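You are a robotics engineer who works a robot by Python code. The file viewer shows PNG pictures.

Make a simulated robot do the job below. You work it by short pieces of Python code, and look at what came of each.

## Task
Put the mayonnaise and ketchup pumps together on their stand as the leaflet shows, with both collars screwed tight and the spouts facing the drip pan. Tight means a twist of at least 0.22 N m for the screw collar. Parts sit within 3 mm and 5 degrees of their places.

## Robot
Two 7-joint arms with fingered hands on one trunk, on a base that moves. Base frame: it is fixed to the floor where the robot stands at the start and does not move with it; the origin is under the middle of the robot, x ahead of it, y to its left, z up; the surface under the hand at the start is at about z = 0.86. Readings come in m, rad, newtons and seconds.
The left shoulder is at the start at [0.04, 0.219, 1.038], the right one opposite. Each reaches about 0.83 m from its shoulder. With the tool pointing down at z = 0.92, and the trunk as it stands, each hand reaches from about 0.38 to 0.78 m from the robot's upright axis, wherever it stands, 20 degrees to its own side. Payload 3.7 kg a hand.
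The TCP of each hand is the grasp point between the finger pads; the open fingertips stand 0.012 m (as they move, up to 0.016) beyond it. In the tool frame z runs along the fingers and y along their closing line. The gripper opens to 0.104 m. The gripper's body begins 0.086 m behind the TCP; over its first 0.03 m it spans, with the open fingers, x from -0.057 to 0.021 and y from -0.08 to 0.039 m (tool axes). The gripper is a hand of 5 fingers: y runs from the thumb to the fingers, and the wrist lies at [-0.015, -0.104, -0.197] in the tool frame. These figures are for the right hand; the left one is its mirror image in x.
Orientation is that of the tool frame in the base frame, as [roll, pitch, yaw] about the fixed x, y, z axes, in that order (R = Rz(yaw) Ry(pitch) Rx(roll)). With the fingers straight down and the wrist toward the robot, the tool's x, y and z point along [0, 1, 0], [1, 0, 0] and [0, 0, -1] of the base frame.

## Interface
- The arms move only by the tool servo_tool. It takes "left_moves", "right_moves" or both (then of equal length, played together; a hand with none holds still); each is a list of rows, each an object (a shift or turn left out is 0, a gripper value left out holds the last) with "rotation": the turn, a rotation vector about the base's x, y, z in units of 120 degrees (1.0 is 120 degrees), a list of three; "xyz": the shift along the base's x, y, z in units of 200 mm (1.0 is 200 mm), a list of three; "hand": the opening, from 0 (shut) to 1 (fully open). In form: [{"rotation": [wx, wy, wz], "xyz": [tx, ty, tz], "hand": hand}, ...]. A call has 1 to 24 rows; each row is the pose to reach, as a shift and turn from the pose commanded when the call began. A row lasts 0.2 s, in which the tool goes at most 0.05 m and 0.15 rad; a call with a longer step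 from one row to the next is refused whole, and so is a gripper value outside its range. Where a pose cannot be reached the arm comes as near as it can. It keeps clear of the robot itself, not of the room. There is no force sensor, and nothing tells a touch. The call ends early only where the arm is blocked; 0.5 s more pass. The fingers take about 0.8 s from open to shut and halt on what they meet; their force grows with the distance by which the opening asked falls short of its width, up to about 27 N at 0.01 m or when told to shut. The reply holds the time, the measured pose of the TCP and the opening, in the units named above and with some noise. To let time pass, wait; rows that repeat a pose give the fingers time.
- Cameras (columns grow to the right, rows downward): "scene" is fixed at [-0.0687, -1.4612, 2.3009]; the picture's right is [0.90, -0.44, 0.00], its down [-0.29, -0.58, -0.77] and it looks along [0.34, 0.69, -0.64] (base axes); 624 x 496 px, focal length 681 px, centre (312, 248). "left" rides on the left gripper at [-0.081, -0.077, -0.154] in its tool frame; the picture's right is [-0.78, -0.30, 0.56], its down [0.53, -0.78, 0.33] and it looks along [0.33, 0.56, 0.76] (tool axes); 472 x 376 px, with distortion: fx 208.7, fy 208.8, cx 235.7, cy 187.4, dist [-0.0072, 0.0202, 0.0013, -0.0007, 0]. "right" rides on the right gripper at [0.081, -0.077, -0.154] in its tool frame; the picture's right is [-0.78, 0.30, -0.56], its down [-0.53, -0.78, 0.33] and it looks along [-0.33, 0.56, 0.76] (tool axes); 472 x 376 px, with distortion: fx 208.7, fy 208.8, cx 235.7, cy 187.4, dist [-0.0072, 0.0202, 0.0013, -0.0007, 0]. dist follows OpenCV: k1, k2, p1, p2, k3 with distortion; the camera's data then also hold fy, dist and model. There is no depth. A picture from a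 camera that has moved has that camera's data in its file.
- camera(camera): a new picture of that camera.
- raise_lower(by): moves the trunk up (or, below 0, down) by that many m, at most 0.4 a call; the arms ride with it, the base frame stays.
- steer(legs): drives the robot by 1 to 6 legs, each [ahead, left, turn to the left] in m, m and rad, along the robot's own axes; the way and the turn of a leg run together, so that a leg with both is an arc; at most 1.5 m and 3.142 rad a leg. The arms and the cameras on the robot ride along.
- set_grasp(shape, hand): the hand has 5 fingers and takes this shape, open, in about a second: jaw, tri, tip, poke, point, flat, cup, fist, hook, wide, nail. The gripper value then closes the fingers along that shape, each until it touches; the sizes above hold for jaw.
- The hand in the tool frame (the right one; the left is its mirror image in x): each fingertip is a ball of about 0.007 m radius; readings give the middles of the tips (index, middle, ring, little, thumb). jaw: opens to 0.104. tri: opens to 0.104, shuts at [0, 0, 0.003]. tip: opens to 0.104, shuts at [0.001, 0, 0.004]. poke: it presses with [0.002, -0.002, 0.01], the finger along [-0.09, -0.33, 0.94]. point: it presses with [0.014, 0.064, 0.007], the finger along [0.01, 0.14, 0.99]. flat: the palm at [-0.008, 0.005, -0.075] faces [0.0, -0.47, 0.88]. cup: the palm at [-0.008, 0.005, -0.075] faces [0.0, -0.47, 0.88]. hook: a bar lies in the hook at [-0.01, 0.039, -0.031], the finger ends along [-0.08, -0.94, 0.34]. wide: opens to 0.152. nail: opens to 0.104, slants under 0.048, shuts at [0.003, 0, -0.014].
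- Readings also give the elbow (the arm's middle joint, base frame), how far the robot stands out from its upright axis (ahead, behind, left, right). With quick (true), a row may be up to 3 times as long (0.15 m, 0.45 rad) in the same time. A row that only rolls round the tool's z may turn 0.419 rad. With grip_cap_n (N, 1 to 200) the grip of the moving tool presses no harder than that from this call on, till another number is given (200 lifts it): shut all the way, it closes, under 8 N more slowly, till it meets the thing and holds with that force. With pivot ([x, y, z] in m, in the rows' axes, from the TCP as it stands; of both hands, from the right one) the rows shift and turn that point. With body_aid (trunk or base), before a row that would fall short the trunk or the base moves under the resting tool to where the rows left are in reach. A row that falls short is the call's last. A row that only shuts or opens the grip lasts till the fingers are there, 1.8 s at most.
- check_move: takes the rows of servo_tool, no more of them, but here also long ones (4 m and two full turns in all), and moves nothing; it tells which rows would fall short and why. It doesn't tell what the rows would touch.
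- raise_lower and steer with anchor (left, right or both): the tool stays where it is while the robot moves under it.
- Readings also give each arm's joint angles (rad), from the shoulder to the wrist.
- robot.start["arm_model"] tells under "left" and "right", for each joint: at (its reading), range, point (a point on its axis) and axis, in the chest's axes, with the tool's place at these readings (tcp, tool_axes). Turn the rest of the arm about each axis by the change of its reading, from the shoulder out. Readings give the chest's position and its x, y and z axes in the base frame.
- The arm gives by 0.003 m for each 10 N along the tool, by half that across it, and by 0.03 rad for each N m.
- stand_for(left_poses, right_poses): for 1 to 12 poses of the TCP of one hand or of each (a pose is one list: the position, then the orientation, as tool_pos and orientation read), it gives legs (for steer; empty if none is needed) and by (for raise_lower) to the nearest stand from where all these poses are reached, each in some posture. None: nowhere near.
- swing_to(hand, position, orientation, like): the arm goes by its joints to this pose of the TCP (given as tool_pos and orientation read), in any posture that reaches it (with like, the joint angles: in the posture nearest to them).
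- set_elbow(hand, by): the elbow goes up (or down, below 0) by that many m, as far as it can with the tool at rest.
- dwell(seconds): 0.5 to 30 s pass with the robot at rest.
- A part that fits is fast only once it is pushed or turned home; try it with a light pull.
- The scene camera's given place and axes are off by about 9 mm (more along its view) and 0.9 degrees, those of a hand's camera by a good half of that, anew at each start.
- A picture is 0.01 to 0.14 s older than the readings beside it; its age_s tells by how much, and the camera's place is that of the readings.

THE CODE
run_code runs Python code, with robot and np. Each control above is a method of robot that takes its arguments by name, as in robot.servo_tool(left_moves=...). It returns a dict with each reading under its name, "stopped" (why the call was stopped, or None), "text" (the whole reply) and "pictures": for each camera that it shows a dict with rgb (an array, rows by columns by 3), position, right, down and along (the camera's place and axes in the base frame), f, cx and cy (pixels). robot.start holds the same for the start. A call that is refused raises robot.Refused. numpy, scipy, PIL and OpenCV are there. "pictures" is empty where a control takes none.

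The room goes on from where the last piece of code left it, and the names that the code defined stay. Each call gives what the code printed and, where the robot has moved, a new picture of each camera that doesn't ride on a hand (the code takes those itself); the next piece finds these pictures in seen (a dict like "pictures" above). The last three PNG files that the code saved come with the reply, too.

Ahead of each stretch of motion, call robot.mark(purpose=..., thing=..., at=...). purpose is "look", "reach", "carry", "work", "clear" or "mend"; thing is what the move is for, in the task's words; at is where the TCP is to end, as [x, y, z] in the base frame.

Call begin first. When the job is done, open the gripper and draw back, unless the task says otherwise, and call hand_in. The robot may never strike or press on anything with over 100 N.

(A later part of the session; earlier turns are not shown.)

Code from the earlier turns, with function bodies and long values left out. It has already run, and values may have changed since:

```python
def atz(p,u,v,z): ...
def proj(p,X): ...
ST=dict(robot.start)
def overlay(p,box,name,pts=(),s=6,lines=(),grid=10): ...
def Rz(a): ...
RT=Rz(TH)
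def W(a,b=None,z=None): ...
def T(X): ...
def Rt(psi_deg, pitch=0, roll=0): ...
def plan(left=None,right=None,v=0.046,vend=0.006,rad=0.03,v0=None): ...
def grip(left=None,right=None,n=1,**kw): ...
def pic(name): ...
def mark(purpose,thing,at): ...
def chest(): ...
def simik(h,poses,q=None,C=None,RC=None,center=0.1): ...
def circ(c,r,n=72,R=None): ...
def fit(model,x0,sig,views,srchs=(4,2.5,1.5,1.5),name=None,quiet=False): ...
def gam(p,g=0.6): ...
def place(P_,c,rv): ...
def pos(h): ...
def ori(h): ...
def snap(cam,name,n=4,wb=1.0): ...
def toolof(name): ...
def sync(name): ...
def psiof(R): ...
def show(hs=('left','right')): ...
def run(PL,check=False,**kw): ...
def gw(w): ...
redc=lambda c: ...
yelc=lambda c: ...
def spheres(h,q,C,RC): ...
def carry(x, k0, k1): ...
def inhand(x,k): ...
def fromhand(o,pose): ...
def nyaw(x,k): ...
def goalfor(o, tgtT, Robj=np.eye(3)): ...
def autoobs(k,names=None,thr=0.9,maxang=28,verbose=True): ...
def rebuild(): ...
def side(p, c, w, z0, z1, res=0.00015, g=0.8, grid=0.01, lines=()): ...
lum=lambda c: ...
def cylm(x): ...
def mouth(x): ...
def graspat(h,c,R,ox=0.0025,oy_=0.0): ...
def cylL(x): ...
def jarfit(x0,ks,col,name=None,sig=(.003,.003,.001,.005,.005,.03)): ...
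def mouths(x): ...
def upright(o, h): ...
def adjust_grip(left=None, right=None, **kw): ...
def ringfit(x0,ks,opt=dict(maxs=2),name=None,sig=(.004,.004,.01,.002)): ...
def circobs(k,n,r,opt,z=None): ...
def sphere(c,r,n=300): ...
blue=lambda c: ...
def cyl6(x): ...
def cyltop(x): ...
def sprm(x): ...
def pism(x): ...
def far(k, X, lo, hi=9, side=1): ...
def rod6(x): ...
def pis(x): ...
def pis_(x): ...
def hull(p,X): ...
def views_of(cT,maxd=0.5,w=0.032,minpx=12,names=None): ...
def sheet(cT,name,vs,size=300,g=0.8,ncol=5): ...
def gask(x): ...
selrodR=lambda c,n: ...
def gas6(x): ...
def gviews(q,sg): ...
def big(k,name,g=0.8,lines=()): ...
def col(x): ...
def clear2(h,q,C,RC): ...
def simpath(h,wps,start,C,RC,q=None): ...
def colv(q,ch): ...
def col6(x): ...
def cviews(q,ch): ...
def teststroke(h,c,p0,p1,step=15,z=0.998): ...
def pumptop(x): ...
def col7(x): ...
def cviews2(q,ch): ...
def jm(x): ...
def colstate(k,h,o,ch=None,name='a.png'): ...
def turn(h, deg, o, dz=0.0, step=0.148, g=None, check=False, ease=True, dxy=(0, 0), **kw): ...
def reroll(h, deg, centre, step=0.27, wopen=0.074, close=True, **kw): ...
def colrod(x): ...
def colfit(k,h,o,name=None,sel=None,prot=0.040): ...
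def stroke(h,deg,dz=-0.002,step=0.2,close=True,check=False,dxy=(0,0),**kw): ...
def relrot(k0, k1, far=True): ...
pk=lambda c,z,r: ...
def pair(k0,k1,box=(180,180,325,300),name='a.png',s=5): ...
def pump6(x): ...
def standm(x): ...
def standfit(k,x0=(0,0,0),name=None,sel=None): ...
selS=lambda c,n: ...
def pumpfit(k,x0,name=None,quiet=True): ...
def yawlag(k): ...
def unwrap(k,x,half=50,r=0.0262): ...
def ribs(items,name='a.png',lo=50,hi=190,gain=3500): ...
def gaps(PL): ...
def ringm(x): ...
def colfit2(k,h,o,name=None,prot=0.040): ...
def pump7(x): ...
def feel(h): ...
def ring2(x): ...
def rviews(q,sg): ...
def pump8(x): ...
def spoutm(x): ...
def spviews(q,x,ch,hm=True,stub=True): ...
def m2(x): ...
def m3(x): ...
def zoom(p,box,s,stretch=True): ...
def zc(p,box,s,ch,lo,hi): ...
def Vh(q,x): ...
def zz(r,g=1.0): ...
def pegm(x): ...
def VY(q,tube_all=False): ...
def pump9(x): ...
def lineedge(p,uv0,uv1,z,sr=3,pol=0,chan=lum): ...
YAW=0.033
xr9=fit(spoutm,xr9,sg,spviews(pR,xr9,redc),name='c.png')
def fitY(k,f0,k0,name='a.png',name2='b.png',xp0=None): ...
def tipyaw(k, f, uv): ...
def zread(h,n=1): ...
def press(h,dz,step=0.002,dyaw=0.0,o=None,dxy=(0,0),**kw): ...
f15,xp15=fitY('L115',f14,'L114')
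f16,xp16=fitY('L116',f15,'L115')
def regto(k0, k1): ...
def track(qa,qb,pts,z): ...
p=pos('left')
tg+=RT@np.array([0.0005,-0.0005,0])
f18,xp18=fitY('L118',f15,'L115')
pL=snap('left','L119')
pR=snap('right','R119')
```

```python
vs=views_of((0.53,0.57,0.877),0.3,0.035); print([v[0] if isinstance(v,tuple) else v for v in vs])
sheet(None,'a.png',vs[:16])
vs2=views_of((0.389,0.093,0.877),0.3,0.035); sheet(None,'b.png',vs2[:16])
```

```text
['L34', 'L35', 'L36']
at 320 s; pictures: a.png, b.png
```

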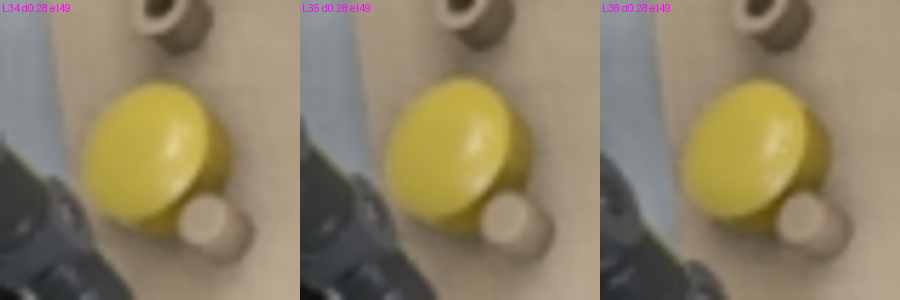

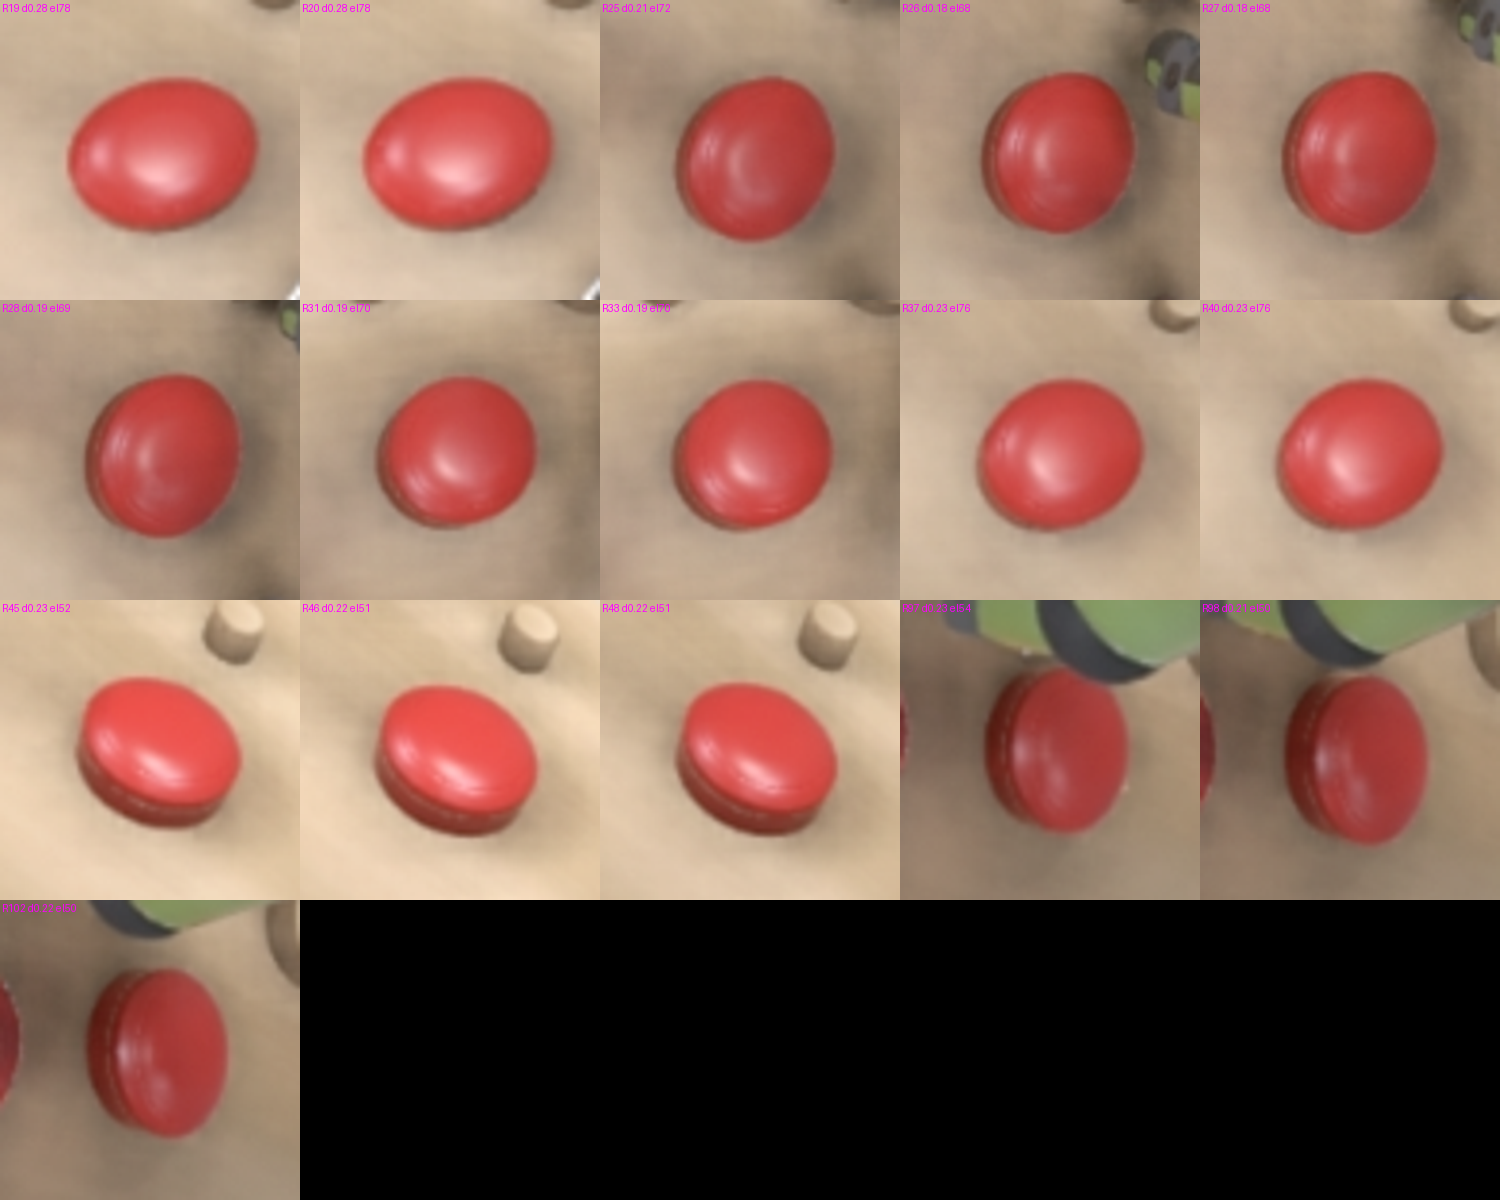

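```python
def knobm(x):
    # bottom centre a,b,z ; tilt(2) ; r bottom, r top, side h, dome h
    f=lambda P_:place(P_,W(x[:3]),[x[3],x[4],0])
    dome=np.concatenate([circ([0,0,x[7]+x[8]*np.sqrt(1-s*s)],x[6]*s) for s in (0.97,0.9,0.75,0.5,0.2)])
    return {'out':f(np.r_[circ([0,0,0],x[5]),circ([0,0,x[7]],x[6]),dome]),'rim':f(circ([0,0,x[7]],x[6])),'cap':f(np.r_[circ([0,0,x[7]],x[6]),dome])}
ks=['R20','R26','R37','R45','R102','R104']
def mk(y):
    d={}
    for i,k in enumerate(ks):
        m=knobm(np.r_[y[4+2*i:6+2*i],0.869,0,0,y[:4]]); d.update({kk+k:v for kk,v in m.items()})
    return d
V=[(pic(k),'out'+k,dict(maxs=3,minG=6,chan=redc,pol=1)) for k in ks]
V+=[(pic('R45'),'capR45',dict(maxs=2,minG=4,chan=lum,pol=1,sel=lambda c,n:n[1]>0.5)),(pic('R102'),'capR102',dict(maxs=2,minG=3,chan=lum,pol=1,sel=lambda c,n:n[0]<-0.5))]
y=fit(mk,np.r_[0.016,0.016,0.010,0.004,np.tile([0.389,0.093],len(ks))],np.r_[.001,.001,.003,.003,[.004]*(2*len(ks))],V,srchs=(4,3,2,1.5),name='a.png')
KN=y[:4].copy()
ks=['L35','L103','L108','L109','L119']
V=[(pic(k),'out'+k,dict(maxs=3,minG=6,chan=yelc,pol=1)) for k in ks]
y2=fit(mk,np.r_[KN,np.tile([0.53,0.57],len(ks))],np.r_[.0002,.0002,.0005,.0005,[.004]*(2*len(ks))],V,srchs=(5,4,3,2,1.5),name='b.png')
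```

```text
fit [0.014  0.0168 0.0109 0.0128 0.3895 0.0914 0.3907 0.0915 0.3903 0.0918 0.389  0.0917 0.3901 0.093  0.3895 0.0925] 
 +- [0.0004 0.0001 0.0006 0.0004 0.0001 0.0001 0.0002 0.0002 0.0002 0.0001 0.0004 0.0002 0.0001 0.0004 0.0003 0.0005]
   [('R20', 'outR20', 117, 0.06), ('R26', 'outR26', 143, 0.2), ('R37', 'outR37', 114, 0.08), ('R45', 'outR45', 110, 0.32), ('R102', 'outR102', 120, 0.28), ('R104', 'outR104', 57, 0.18), ('R45', 'capR45', 26, 0.32), ('R102', 'capR102', 37, 0.12)]
fit [0.014  0.0168 0.0109 0.0126 0.5287 0.5714 0.5288 0.569  0.5315 0.5724 0.5299 0.5708 0.53   0.57  ] 
 +- [0.0002 0.0001 0.0004 0.0005 0.0003 0.0003 0.0002 0.0003 0.0004 0.0004 0.001  0.0006 0.004  0.004 ]
   [('L35', 'outL35', 69, 0.31), ('L103', 'outL103', 83, 0.24), ('L108', 'outL108', 39, 0.39), ('L109', 'outL109', 14, 0.13), ('L119', 'outL119', 0, None)]
at 320 s; pictures: a.png, b.png
```

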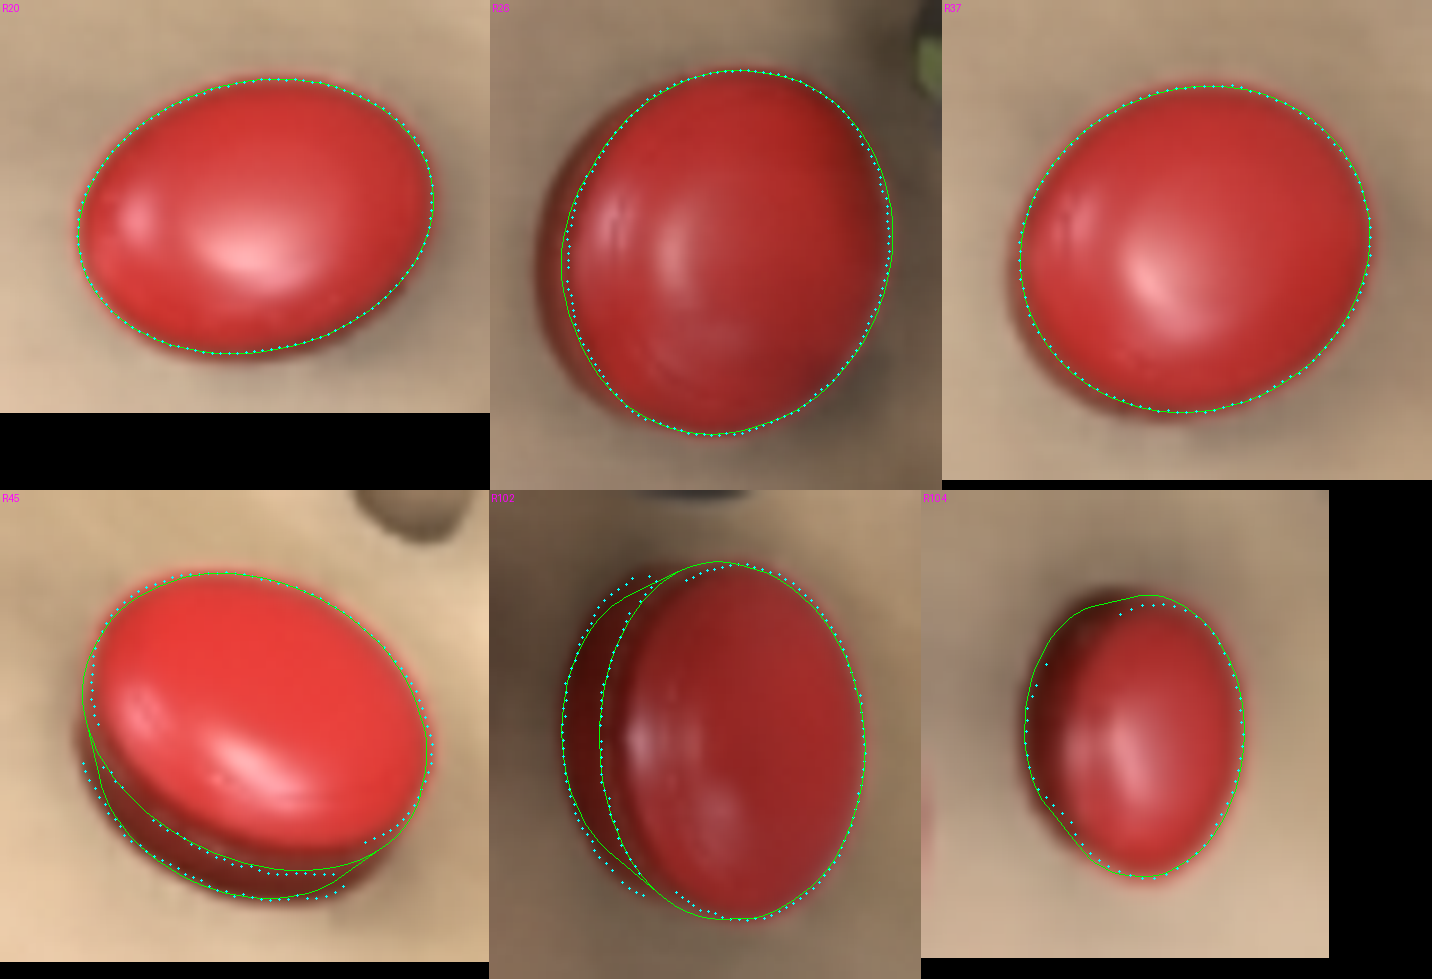

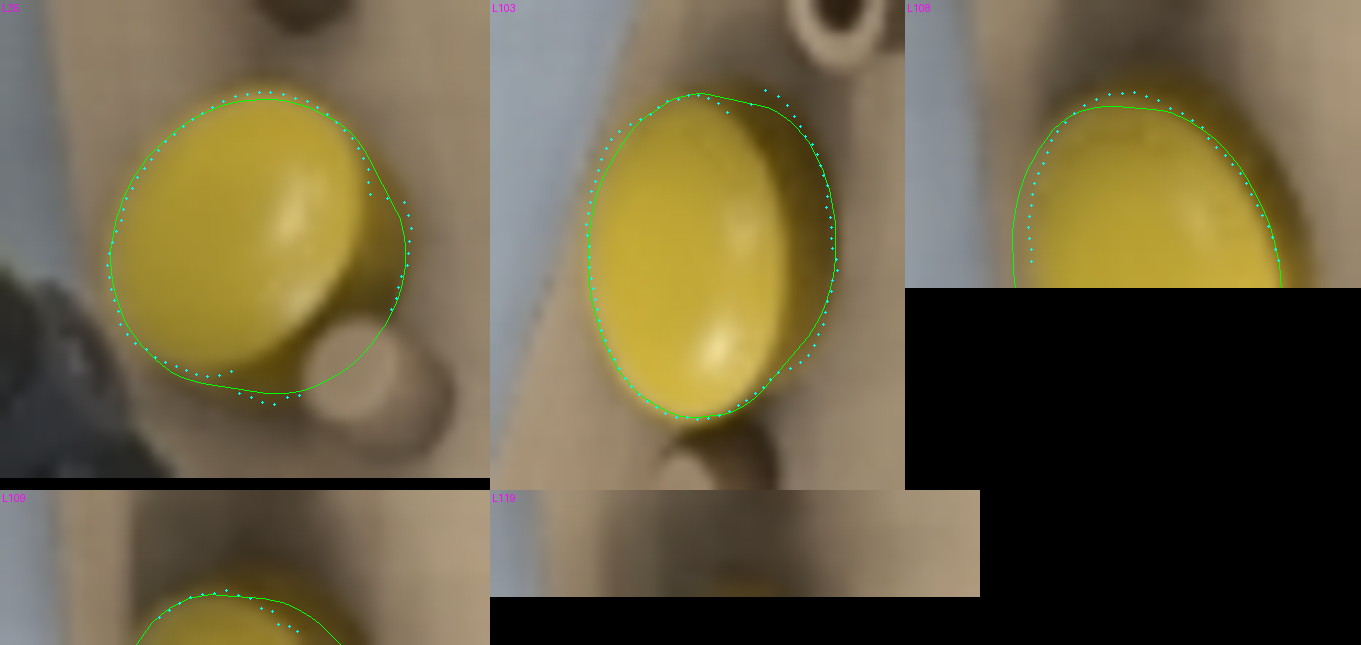

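```python
def redn(a): return 400*(a[...,0]-0.5*(a[...,1]+a[...,2]))/(a.sum(-1)+20)
def yeln(a): return 400*(0.5*(a[...,0]+a[...,1])-a[...,2])/(a.sum(-1)+20)
ks=['R20','R26','R37','R45','R102','R104']
V=[(pic(k),'out'+k,dict(maxs=3,minG=6,chan=redn,pol=1)) for k in ks]
V+=[(pic('R45'),'capR45',dict(maxs=2,minG=4,chan=lum,pol=1,sel=lambda c,n:n[1]>0.5)),(pic('R102'),'capR102',dict(maxs=2,minG=3,chan=lum,pol=1,sel=lambda c,n:n[0]<-0.5))]
y=fit(mk,np.r_[0.0165,0.0168,0.013,0.005,np.tile([0.390,0.0925],len(ks))],np.r_[.001,.001,.002,.002,[.004]*(2*len(ks))],V,srchs=(3,2,1.5,1.5),name='a.png')
KN=y[:4].copy()
ks=['L35','L103','L108']
V=[(pic(k),'out'+k,dict(maxs=3,minG=6,chan=yeln,pol=1)) for k in ks]
y2=fit(mk,np.r_[KN,np.tile([0.529,0.57],len(ks))],np.r_[.0002,.0002,.0005,.0005,[.004]*(2*len(ks))],V,srchs=(4,3,2,1.5),name='b.png')
q=pic('L35'); print(proj(q,W(0.51,0.585,0.88)))
overlay(gam(q,1.0),(215,140,275,205),'c.png',s=12)
```

```text
fit [0.0164 0.0166 0.012  0.0025 0.3897 0.0914 0.3906 0.0915 0.3905 0.0917 0.3914 0.0922 0.3905 0.0904 0.3893 0.0898] 
 +- [0.0001 0.     0.0002 0.0007 0.0001 0.0001 0.0001 0.0001 0.0001 0.0001 0.0002 0.0001 0.0001 0.0002 0.0003 0.0004]
   [('R20', 'outR20', 117, 0.14), ('R26', 'outR26', 147, 0.18), ('R37', 'outR37', 116, 0.06), ('R45', 'outR45', 119, 0.13), ('R102', 'outR102', 125, 0.1), ('R104', 'outR104', 67, 0.45), ('R45', 'capR45', 38, 0.07), ('R102', 'capR102', 46, 0.17)]
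fit [0.0163 0.0165 0.0116 0.0024 0.5303 0.5693 0.5307 0.5701 0.53   0.5706] 
 +- [0.0002 0.0002 0.0003 0.0005 0.0003 0.0003 0.0002 0.0002 0.0003 0.0003]
   [('L35', 'outL35', 70, 0.23), ('L103', 'outL103', 81, 0.14), ('L108', 'outL108', 43, 0.11)]
[255.0795 183.5968]
at 320 s; pictures: a.png, b.png, c.png
```

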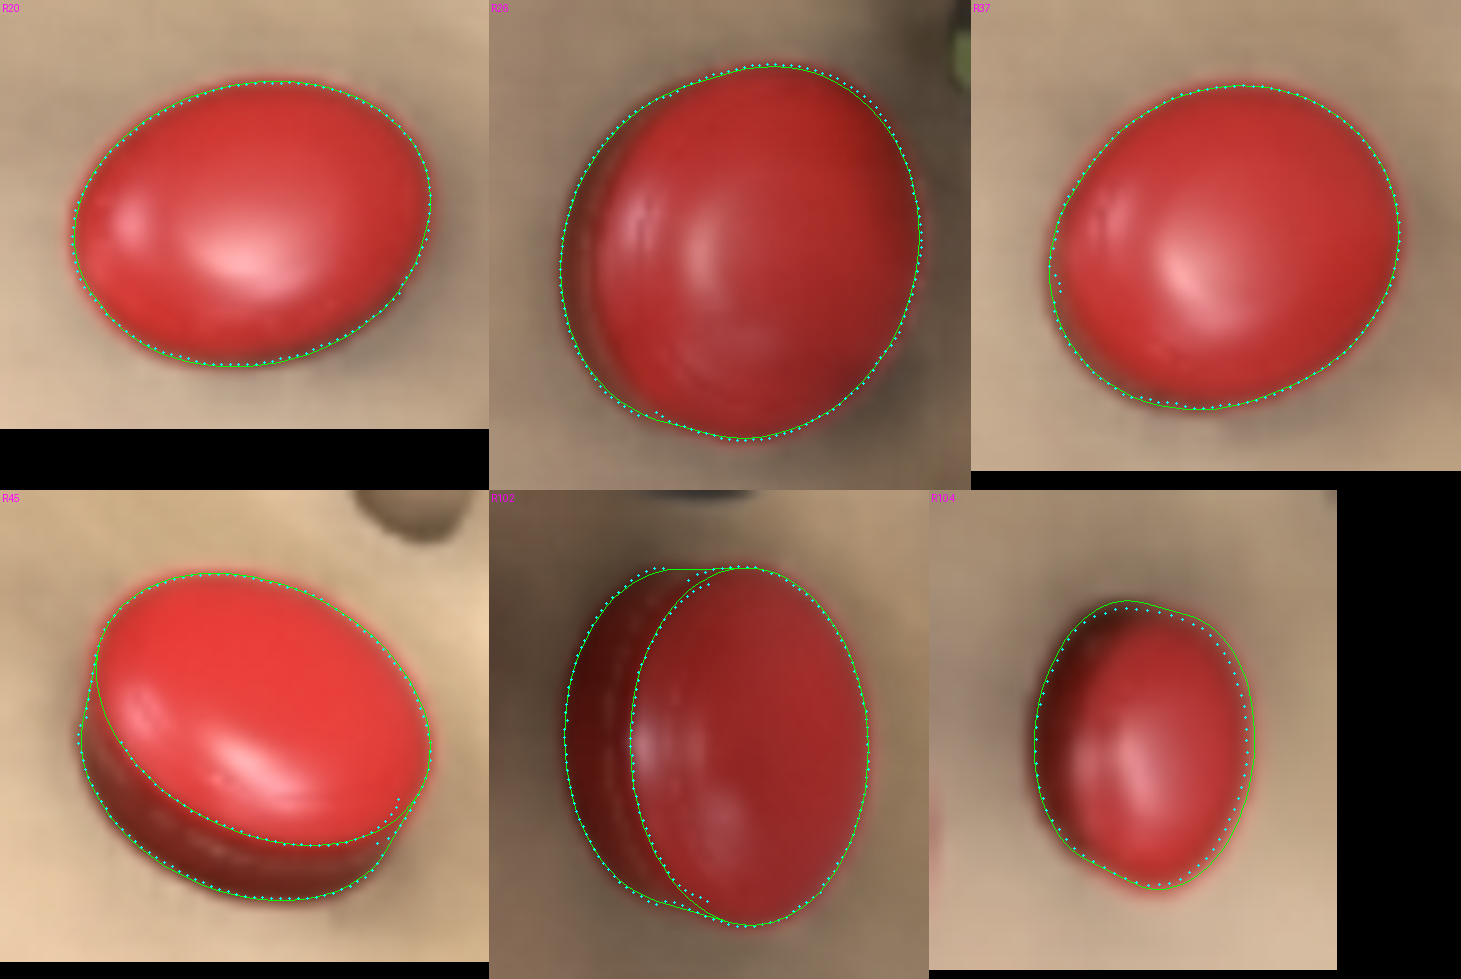

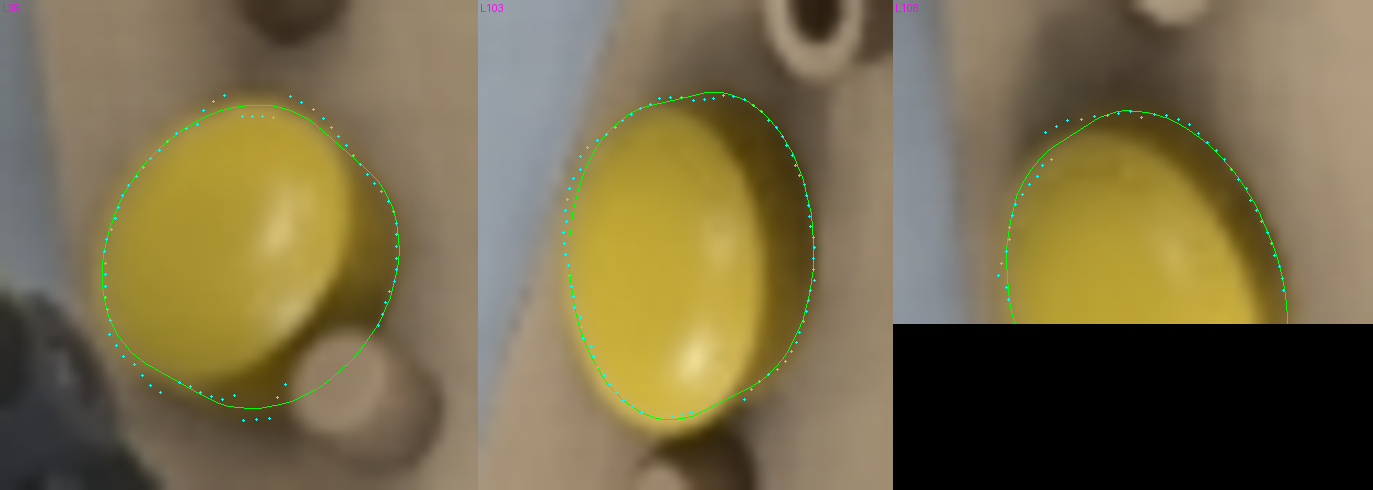

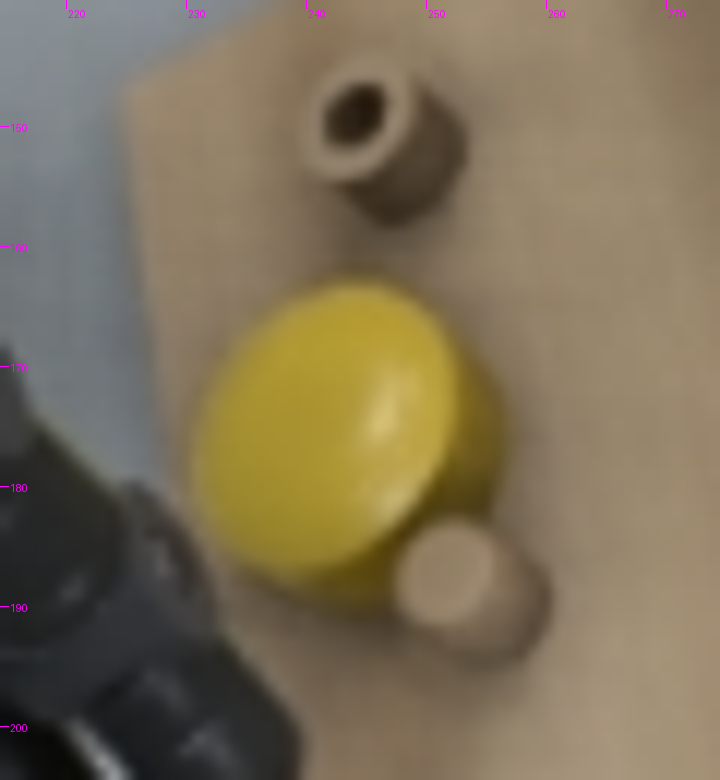

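```python
KNY=np.r_[0.5303,0.570,0.869,0,0,0.0164,0.0165,0.012,0.003]; KNR=np.r_[0.3905,0.0913,0.869,0,0,0.0164,0.0165,0.012,0.003]
print('peg',T(atz(q,251.5,187,0.882)),T(atz(q,256,190.3,0.869)))
def VR(q,ch=redn):
    return [(q,'hub',dict(maxs=2.5,minG=6,chan=ch,pol=1,hm=False,sel=lambda c,n:c[0]<230 and c[1]<237)),
            (q,'top',dict(maxs=2.5,minG=6,chan=ch,pol=1,hm=False,sel=lambda c,n:c[0]>=231 and not(c[0]>247 and c[1]>228))),
            (q,'top',dict(maxs=2,minG=1.2,chan=lum,pol=-1,hm=False,sel=lambda c,n:n[0]<-0.6,w=0.5)),
            (q,'tube',dict(maxs=3,minG=6,chan=ch,pol=1,hm=False,sel=lambda c,n:c[1]>281 and abs(n[0])>0.85))]
x0=xr9.copy(); x0[:2]+=[-0.001,0.002]; x0[3:5]=0; x0[6:]=[0.0138,0.0253,0.0046,0.0073,0.0034,0.0063,0.0]
sg3=[.002,.002,.0007,.015,.015,.05,.0002,.0004,.0003,.0005,.0002,.0005,.005]
g19=fit(spoutm,x0,sg3,VR(pR),name='a.png'); oSR=inhand(g19,'R119'); print(oSR[0],oSR[1][:,2]); print(np.array(ST['right_fingertips']).reshape(-1,3)[[0,1,4]].ravel())
print(T(atz(pR,262.5,291,g19[2]-0.0063)),tipyaw('R119',g19,(262.5,291)))
```

```text
peg [0.5138 0.5896 0.882 ] [0.5146 0.5893 0.869 ]
fit [ 0.3758  0.1541  0.8967  0.0103  0.0045 -0.1839  0.0136  0.0254  0.0046  0.0073  0.0034  0.0064  0.0001] 
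 +- [0.0002 0.0005 0.0006 0.012  0.0106 0.0129 0.0001 0.0004 0.0003 0.0005 0.0002 0.0005 0.005 ]
   [('R119', 'hub', 32, 0.17), ('R119', 'top', 48, 0.69), ('R119', 'top', 24, 0.57), ('R119', 'tube', 15, 0.37)]
[-0.0051  0.0004 -0.008 ] [-0.0091  0.0082 -0.9999]
[ 0.0055  0.0151  0.0038 -0.0106  0.0167  0.0039  0.0001 -0.0173  0.0025]
[0.3158 0.1604 0.8904] (np.float64(-0.10434196621606631), array([0.3158, 0.1603, 0.8903]))
at 320 s; pictures: a.png
```

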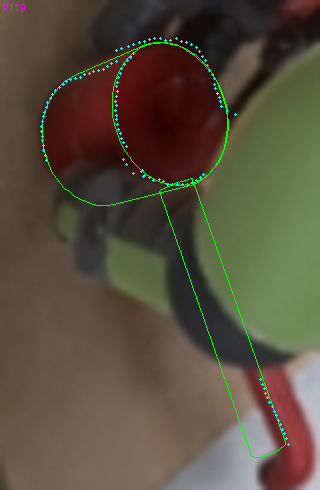

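```python
def VR(q,ch=redn):
    return [(q,'hub',dict(maxs=2.5,minG=6,chan=ch,pol=1,hm=False,sel=lambda c,n:c[0]<228 and c[1]<237)),
            (q,'top',dict(maxs=2.5,minG=3,chan=redc,pol=1,hm=False,sel=lambda c,n:c[0]>=231 and not(c[0]>247 and 228<c[1]<240) and not(c[0]>237 and c[1]>238))),
            (q,'top',dict(maxs=2,minG=1.2,chan=lum,pol=-1,hm=False,sel=lambda c,n:n[0]<-0.6,w=0.4)),
            (q,'tube',dict(maxs=3,minG=6,chan=redc,pol=1,hm=False,sel=lambda c,n:c[1]>280 and abs(n[0])>0.85))]
x0=g19.copy(); x0[5]=-0.105; x0[3:5]=0
g19=fit(spoutm,x0,sg3,VR(pR),srchs=(2.5,2,1.5,1.5),name='a.png'); oSR=inhand(g19,'R119'); print(oSR[0],oSR[1][:,2])
```

```text
fit [ 0.3756  0.1541  0.8968  0.0073  0.0022 -0.0811  0.0137  0.0256  0.0046  0.0073  0.0034  0.0064  0.0001] 
 +- [0.0003 0.0005 0.0006 0.0125 0.011  0.0107 0.0001 0.0004 0.0003 0.0005 0.0001 0.0005 0.005 ]
   [('R119', 'hub', 29, 0.11), ('R119', 'top', 37, 0.58), ('R119', 'top', 25, 0.61), ('R119', 'tube', 26, 0.07)]
[-0.0052  0.0003 -0.0081] [-0.0086  0.0046 -1.    ]
at 320 s; pictures: a.png
```

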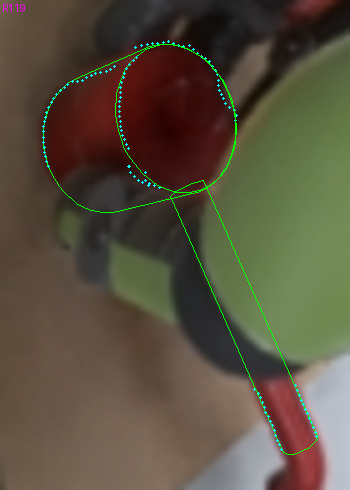

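```python
sync('L119'); sync('R119')
g=g19.copy(); g[3:5]*=0.3; oSR=inhand(g,'R119')
hovR,RR2=goalfor(oSR,(0.5075,0.2812,1.119),Rz(YAW)); print(T(hovR),psiof(RR2),RT.T@RR2[:,2])
RLk=Rt(15,2.5); hovL=graspat('left',W(KNY[0],KNY[1],0.93),RLk,0.004)
pl=T(pos('left')); pr=T(pos('right'))
PL=plan(left=[(W(pl[0],pl[1],1.118),None,None),(W(0.52,0.51,1.10),Rt(-22,1),gw(0.052)),(hovL+[0,0,0.03],RLk,gw(0.052)),(hovL,RLk,gw(0.052))],
        right=[(W(pr[0],pr[1],0.94),None,None),(W(0.42,0.175,1.115),RR2,None),(hovR,RR2,None)],v0=0.012)
print(len(PL['left']),gaps(PL)); run(PL,check=True)
for a,b in zip(PL['left'],PL['right']): print(T(a[0]),round(psiof(a[1])),T(b[0]))
print(np.round([q for q,ok in simik('left',PL['left'],center=0.0)][-1],2),np.round([q for q,ok in simik('right',PL['right'],center=0.0)][-1],2))
```

```text
[0.5112 0.2848 1.1109] -48.2830352784416 [-0.0052 -0.0042 -1.    ]
14 [0.092, 0.098, 0.116, 0.136, 0.127, 0.117, 0.111, 0.102, 0.091, 0.092, 0.101, 0.104, 0.095, 0.091]
14 rows: in reach
[0.4997 0.391  1.0775] -60 [0.3796 0.1573 0.9021]
[0.5005 0.3956 1.1107] -59 [0.38   0.1575 0.9245]
[0.5045 0.4191 1.1138] -51 [0.3836 0.1591 0.9554]
[0.5085 0.4427 1.1102] -44 [0.3909 0.1623 0.9889]
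[0.5125 0.4664 1.1066] -36 [0.3986 0.1656 1.0222]
[0.5166 0.49   1.103 ] -28 [0.4063 0.169  1.0555]
[0.5202 0.5105 1.093 ] -21 [0.414  0.1724 1.0888]
[0.5227 0.5234 1.0667] -13 [0.4304 0.1879 1.1126]
[0.525  0.5349 1.0378] -6 [0.4522 0.2138 1.1135]
[0.5274 0.5465 1.009 ] 2 [0.4712 0.2366 1.1127]
[0.5294 0.5565 0.9839] 9 [0.4865 0.2551 1.112 ]
[0.5308 0.5637 0.9601] 13 [0.4983 0.2693 1.1115]
[0.5313 0.5661 0.9405] 15 [0.5065 0.2792 1.1111]
[0.5313 0.5661 0.93  ] 15 [0.5112 0.2848 1.1109]
[ 1.69  0.84 -2.1   1.88  0.73 -1.03  1.63] [ 2.    0.15 -1.86  1.57 -1.65  1.77 -0.93]
at 320 s; pictures: scene
```

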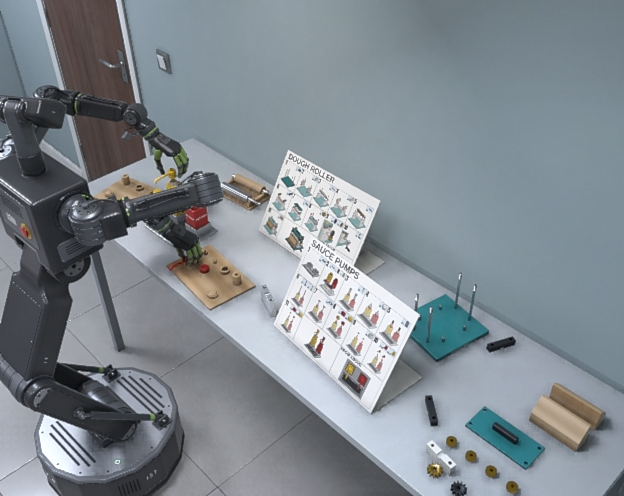

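```python
C,RC=chest()
PLt={'left':PL['left']+[(hovL+[0,0,-0.025],RLk,0.5),(hovL+[0,0,-0.05],RLk,0.5)]}
seg=np.r_[[W(0.5035,0.393,z) for z in np.arange(0.87,1.0,0.01)],[W(0.5035,0.393,z) for z in (1.0,1.02,1.04,1.05,1.06)],[W(a,0.39,1.058) for a in np.arange(0.42,0.5,0.01)]]
rad=np.r_[[0.042]*13,[0.028,0.014,0.015,0.015,0.015],[0.006]*8]
for (qq,ok),row in zip(simik('left',PLt['left'],center=0.0),PLt['left']):
    X,r,nm=spheres('left',qq,C,RC); D=np.linalg.norm(X[:,None]-seg[None],axis=2)-r[:,None]-rad[None]; i=np.unravel_index(D.argmin(),D.shape); print(np.round(T(row[0]),3),round(D.min(),3),nm[i[0]] if nm is not None else i,round(r[i[0]],3))
```

```text
Traceback (most recent call last):
  File "code231", line 6, in <module>
    X,r,nm=spheres('left',qq,C,RC); D=np.linalg.norm(X[:,None]-seg[None],axis=2)-r[:,None]-rad[None]; i=np.unravel_index(D.argmin(),D.shape); print(np.round(T(row[0]),3),round(D.min(),3),nm[i[0]] if nm is not None else i,round(r[i[0]],3))
                                      ~~~~~~~~~~~~~~~~~~~~~~~~~~~~~~~~~~~~~~~~~~~~~~~~~~~~^~~~~~~~~~
ValueError: operands could not be broadcast together with shapes (39,27) (1,26)
at 320 s; pictures: none, as the robot has not moved
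```

```python
YP=[((0.5035,0.393,z),0.042) for z in np.linspace(0.87,0.97,11)]+[((0.5035,0.393,z),r) for z,r in((0.99,0.03),(1.0,0.028),(1.02,0.014),(1.04,0.015),(1.05,0.015),(1.06,0.016))]+[((a,0.39,1.058),0.006) for a in np.linspace(0.42,0.49,8)]
def pumpgap(h,rows,db=0.0):
    seg=np.array([W(a,b+db,z) for (a,b,z),r in YP]); rad=np.array([r for c,r in YP]); C,RC=chest(); out=[]
    for (qq,ok),row in zip(simik(h,rows,center=0.0),rows):
        X,r,nm=spheres(h,qq,C,RC); D=np.linalg.norm(X[:,None]-seg[None],axis=2)-r[:,None]-rad[None]; i=np.unravel_index(D.argmin(),D.shape); out.append((round(float(D.min()),3),int(i[0]),round(float(r[i[0]]),3)))
    return out
print(pumpgap('left',PLt['left'])); print(pumpgap('right',PL['right']))
```

```text
[(0.026, 38, 0.016), (0.043, 30, 0.015), (0.035, 30, 0.015), (0.035, 30, 0.015), (0.047, 30, 0.015), (0.067, 30, 0.015), (0.088, 30, 0.015), (0.102, 30, 0.015), (0.107, 38, 0.016), (0.094, 25, 0.03), (0.071, 25, 0.03), (0.052, 25, 0.03), (0.041, 25, 0.03), (0.037, 25, 0.03), (0.031, 25, 0.03), (0.029, 25, 0.03)]
[(0.081, 25, 0.03), (0.084, 25, 0.03), (0.093, 25, 0.03), (0.109, 25, 0.03), (0.129, 25, 0.03), (0.154, 25, 0.03), (0.161, 38, 0.016), (0.15, 38, 0.016), (0.124, 38, 0.016), (0.103, 38, 0.016), (0.086, 38, 0.016), (0.074, 38, 0.016), (0.063, 38, 0.016), (0.057, 38, 0.016)]
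at 320 s; pictures: none, as the robot has not moved
```

```python
mark('carry','red spout',hovR)
run(PL); show()
pL=snap('left','L120'); pR=snap('right','R120'); big('L120','l.png'); big('R120','r.png')
print(np.array(ST['right_fingertips']).reshape(-1,3)[[0,1,4]].ravel())
```

```text
left T [0.5328 0.569  0.9311] psi 15.11 tilt [2.16 0.7 ] read-cmd [1.5 2.8 1.1] [1. 4. 2.] w 0.051 elb [0.254 0.76  1.254] q [ 1.68  0.83 -2.09  1.87  0.73 -1.03  1.62]
right T [0.5113 0.2842 1.1087] psi -48.43 tilt [-0.28 -0.2 ] read-cmd [ 0.1 -0.6 -2.2] [ 1. -0. -2.] w 0.0191 elb [0.352 0.075 1.371] q [ 2.02  0.15 -1.9   1.59 -1.62  1.73 -0.91]
t 323.9 base [0.0098 0.303 ] hd 3.1 chest z 1.2359
L120 cam-cmd [ 2.2 -0.7  2. ] [1. 2. 5.] read-cmd [1.5 2.8 1.1] [1. 4. 2.]
R120 cam-cmd [-0.4 -0.4 -1.1] [-1. -1. -4.] read-cmd [ 0.1 -0.6 -2.2] [ 1. -0. -2.]
[ 0.0055  0.0151  0.0038 -0.0106  0.0167  0.0039  0.0001 -0.0173  0.0025]
at 324 s; pictures: scene, l.png, r.png
```

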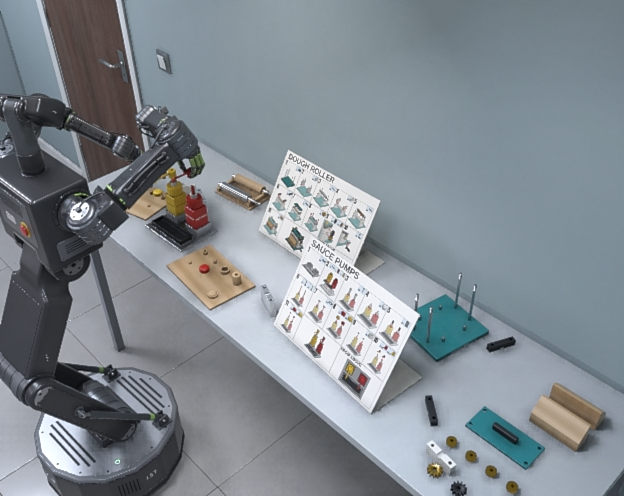

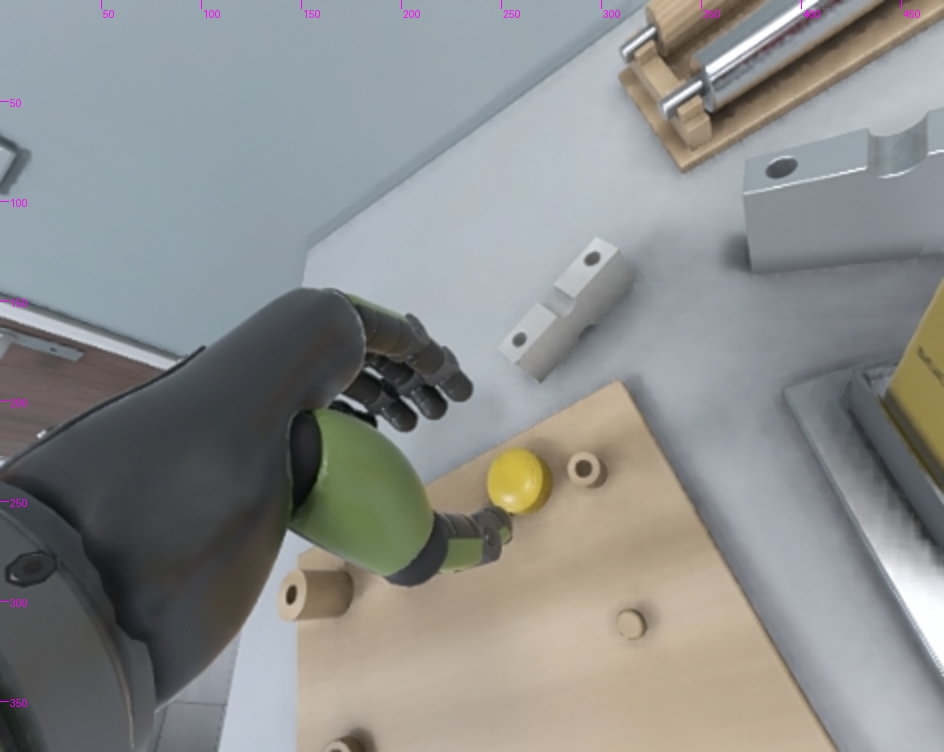

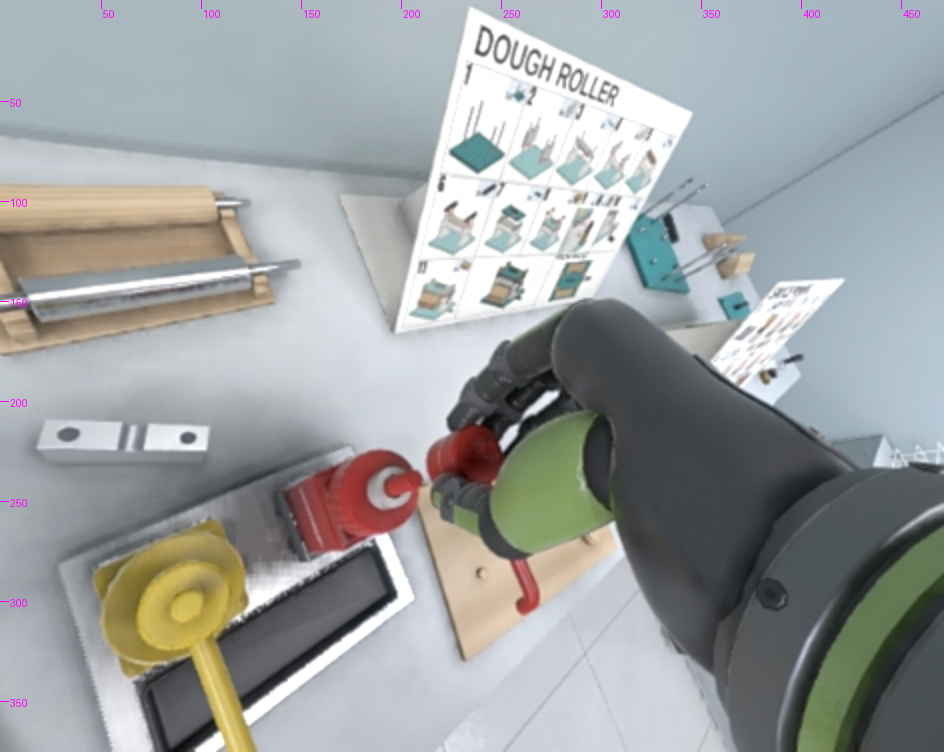

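```python
x0=np.r_[fromhand(oSR,toolof('R120')),g19[6:]]
sg4=[.002,.002,.0007,.03,.03,.05,.0002,.0004,.0003,.0005,.0002,.0005,.005]
g20=fit(spoutm,x0,sg4,VR(pR),srchs=(2.5,2,1.5,1.5),name='a.png'); o=inhand(g20,'R120'); print(o[0],o[1][:,2],-o[1][:,0],'| before',oSR[0],oSR[1][:,2],-oSR[1][:,0])
overlay(gam(pR,1.0),(160,200,260,275),'b.png',s=11,lines=[circ(W(0.5075,0.2812,1.0517),0.0057),circ(W(0.507,0.2812,1.008),0.026),circ(W(0.507,0.2812,1.0225),0.012)])
overlay(gam(pR,1.0),(25,245,215,376),'c.png',s=6,lines=[circ(W(0.5035,0.393,1.065),0.0138),circ(W(0.5035,0.393,1.008),0.026),[W(0.5035,0.393,1.0587),W(0.5035-0.06,0.393-0.06*0.033,1.0587)]])
```

```text
fit [ 0.5082  0.2813  1.1177 -0.0197  0.0497 -0.0071  0.0135  0.0254  0.0046  0.0073  0.0034  0.0064  0.0002] 
 +- [0.0002 0.0005 0.0006 0.0158 0.0118 0.0097 0.0001 0.0004 0.0003 0.0005 0.0001 0.0005 0.005 ]
   [('R120', 'hub', 27, 0.1), ('R120', 'top', 37, 0.14), ('R120', 'top', 23, 0.96), ('R120', 'tube', 30, 0.07)]
[-0.0043  0.0005 -0.0079] [ 0.0437  0.0184 -0.9989] [-0.7423 -0.6686 -0.0448] | before [-0.0052  0.0003 -0.0081] [-0.0067 -0.0004 -1.    ] [-0.768  -0.6405  0.0053]
at 324 s; pictures: a.png, b.png, c.png
```

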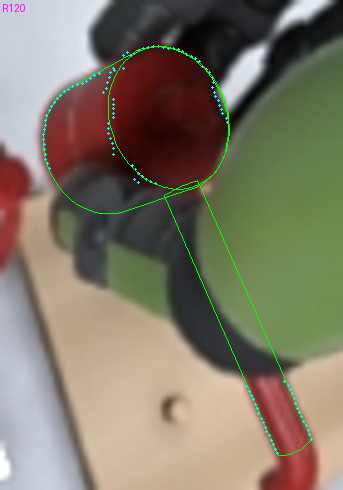

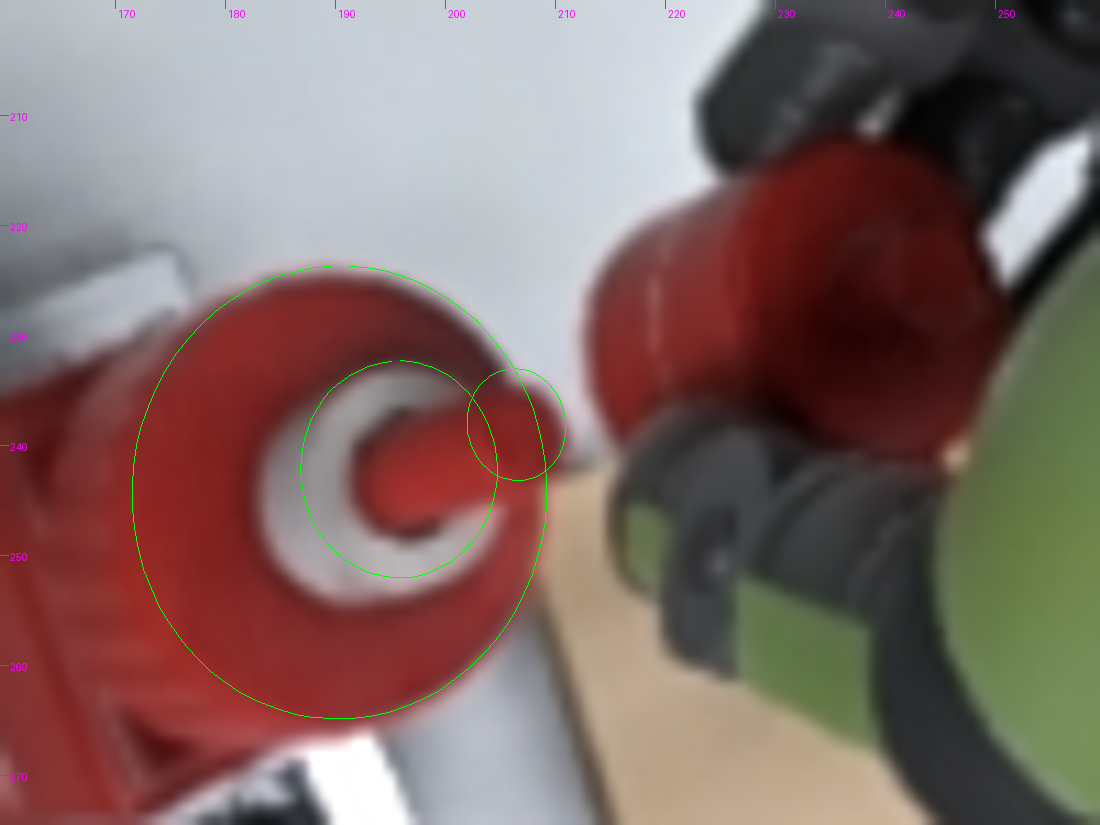

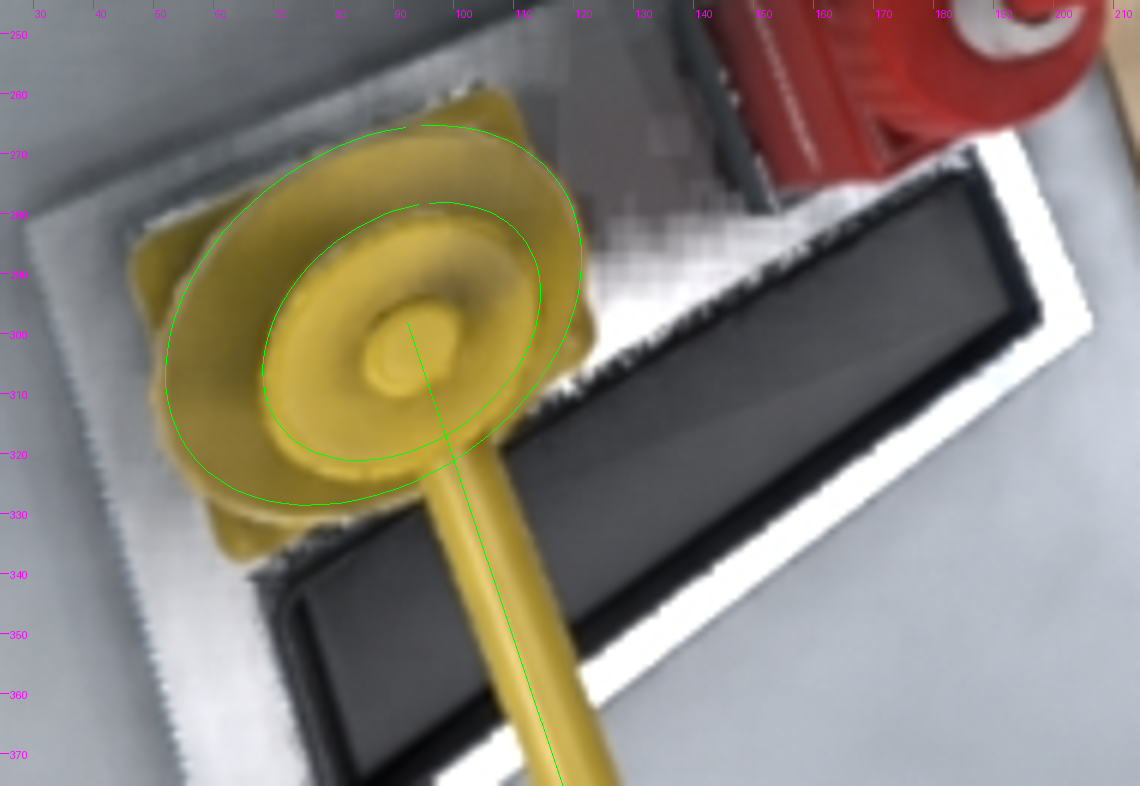

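```python
Vp=[(pR,'top',dict(maxs=3,minG=6,chan=redc,pol=1,hm=False,sel=lambda c,n:(c[1]<232 and 183<c[0]<204) or (c[1]>246 and c[0]>194))),
    (pR,'rod',dict(maxs=3,minG=6,chan=redc,pol=1,hm=False,sel=lambda c,n:(c[0]>207 and c[1]<243) or (196<c[0]<200 and n[1]<0) or (200<c[0]<205 and n[1]>0))),
    (pR,'ringo',dict(maxs=3,minG=6,chan=redc,pol=-1,hm=False,sel=lambda c,n:c[0]<196 or (c[1]>247)))]
xpr=fit(pump9,[0.5062,0.2815,1.008,0.5065,0.2815,1.0517,0.5062,0.2815],[.003,.003,.0007,.003,.003,.0007,.003,.003],Vp,name='b.png')
pair('R119','R120',(205,200,275,312),'a.png',s=10)
print('tube edges',lineedge(pR,(98.5,337),(112.5,374),1.0587,chan=yelc),lineedge(pR,(109,323),(127.5,374),1.0587,chan=yelc))
print('pan',lineedge(pR,(125,353),(195,300),0.882),'plate',lineedge(pR,(120,367),(203,302),0.865),lineedge(pR,(30,286),(55,372),0.865))
kf=fit(knobm,KNY,[.004,.004,.0007,.002,.002,.0002,.0002,.0003,.0005],[(pL,'out',dict(maxs=4,minG=6,chan=yeln,pol=1))],srchs=(4,3,2,1.5),name='c.png')
```

```text
fit [0.5061 0.2824 1.0082 0.5062 0.282  1.0517 0.5056 0.2812] 
 +- [0.0002 0.0005 0.0007 0.0003 0.0005 0.0007 0.0002 0.0003]
   [('R120', 'top', 49, 0.07), ('R120', 'rod', 19, 0.11), ('R120', 'ringo', 48, 0.14)]
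tube edges (array([0.4633, 0.3948]), np.float64(0.06526020612091354), np.float64(6.470515459627123e-05)) (array([0.4622, 0.3872]), np.float64(0.058075527179184405), np.float64(4.786625417748352e-05))
pan (array([0.4048, 0.322 ]), np.float64(0.03629238831411041), np.float64(0.0002027724881371789)) plate (array([0.3897, 0.3137]), np.float64(0.03518079803666163), np.float64(0.00014965502733359508)) (array([0.4835, 0.4424]), np.float64(0.03178165749226736), np.float64(0.00019372074503194294))
fit [ 0.5302  0.5697  0.8689 -0.      0.0001  0.0163  0.0165  0.0119  0.003 ] 
 +- [0.0003 0.0004 0.0007 0.002  0.002  0.0002 0.0002 0.0003 0.0005]
   [('L120', 'out', 89, 0.2)]
at 324 s; pictures: b.png, a.png, c.png
```

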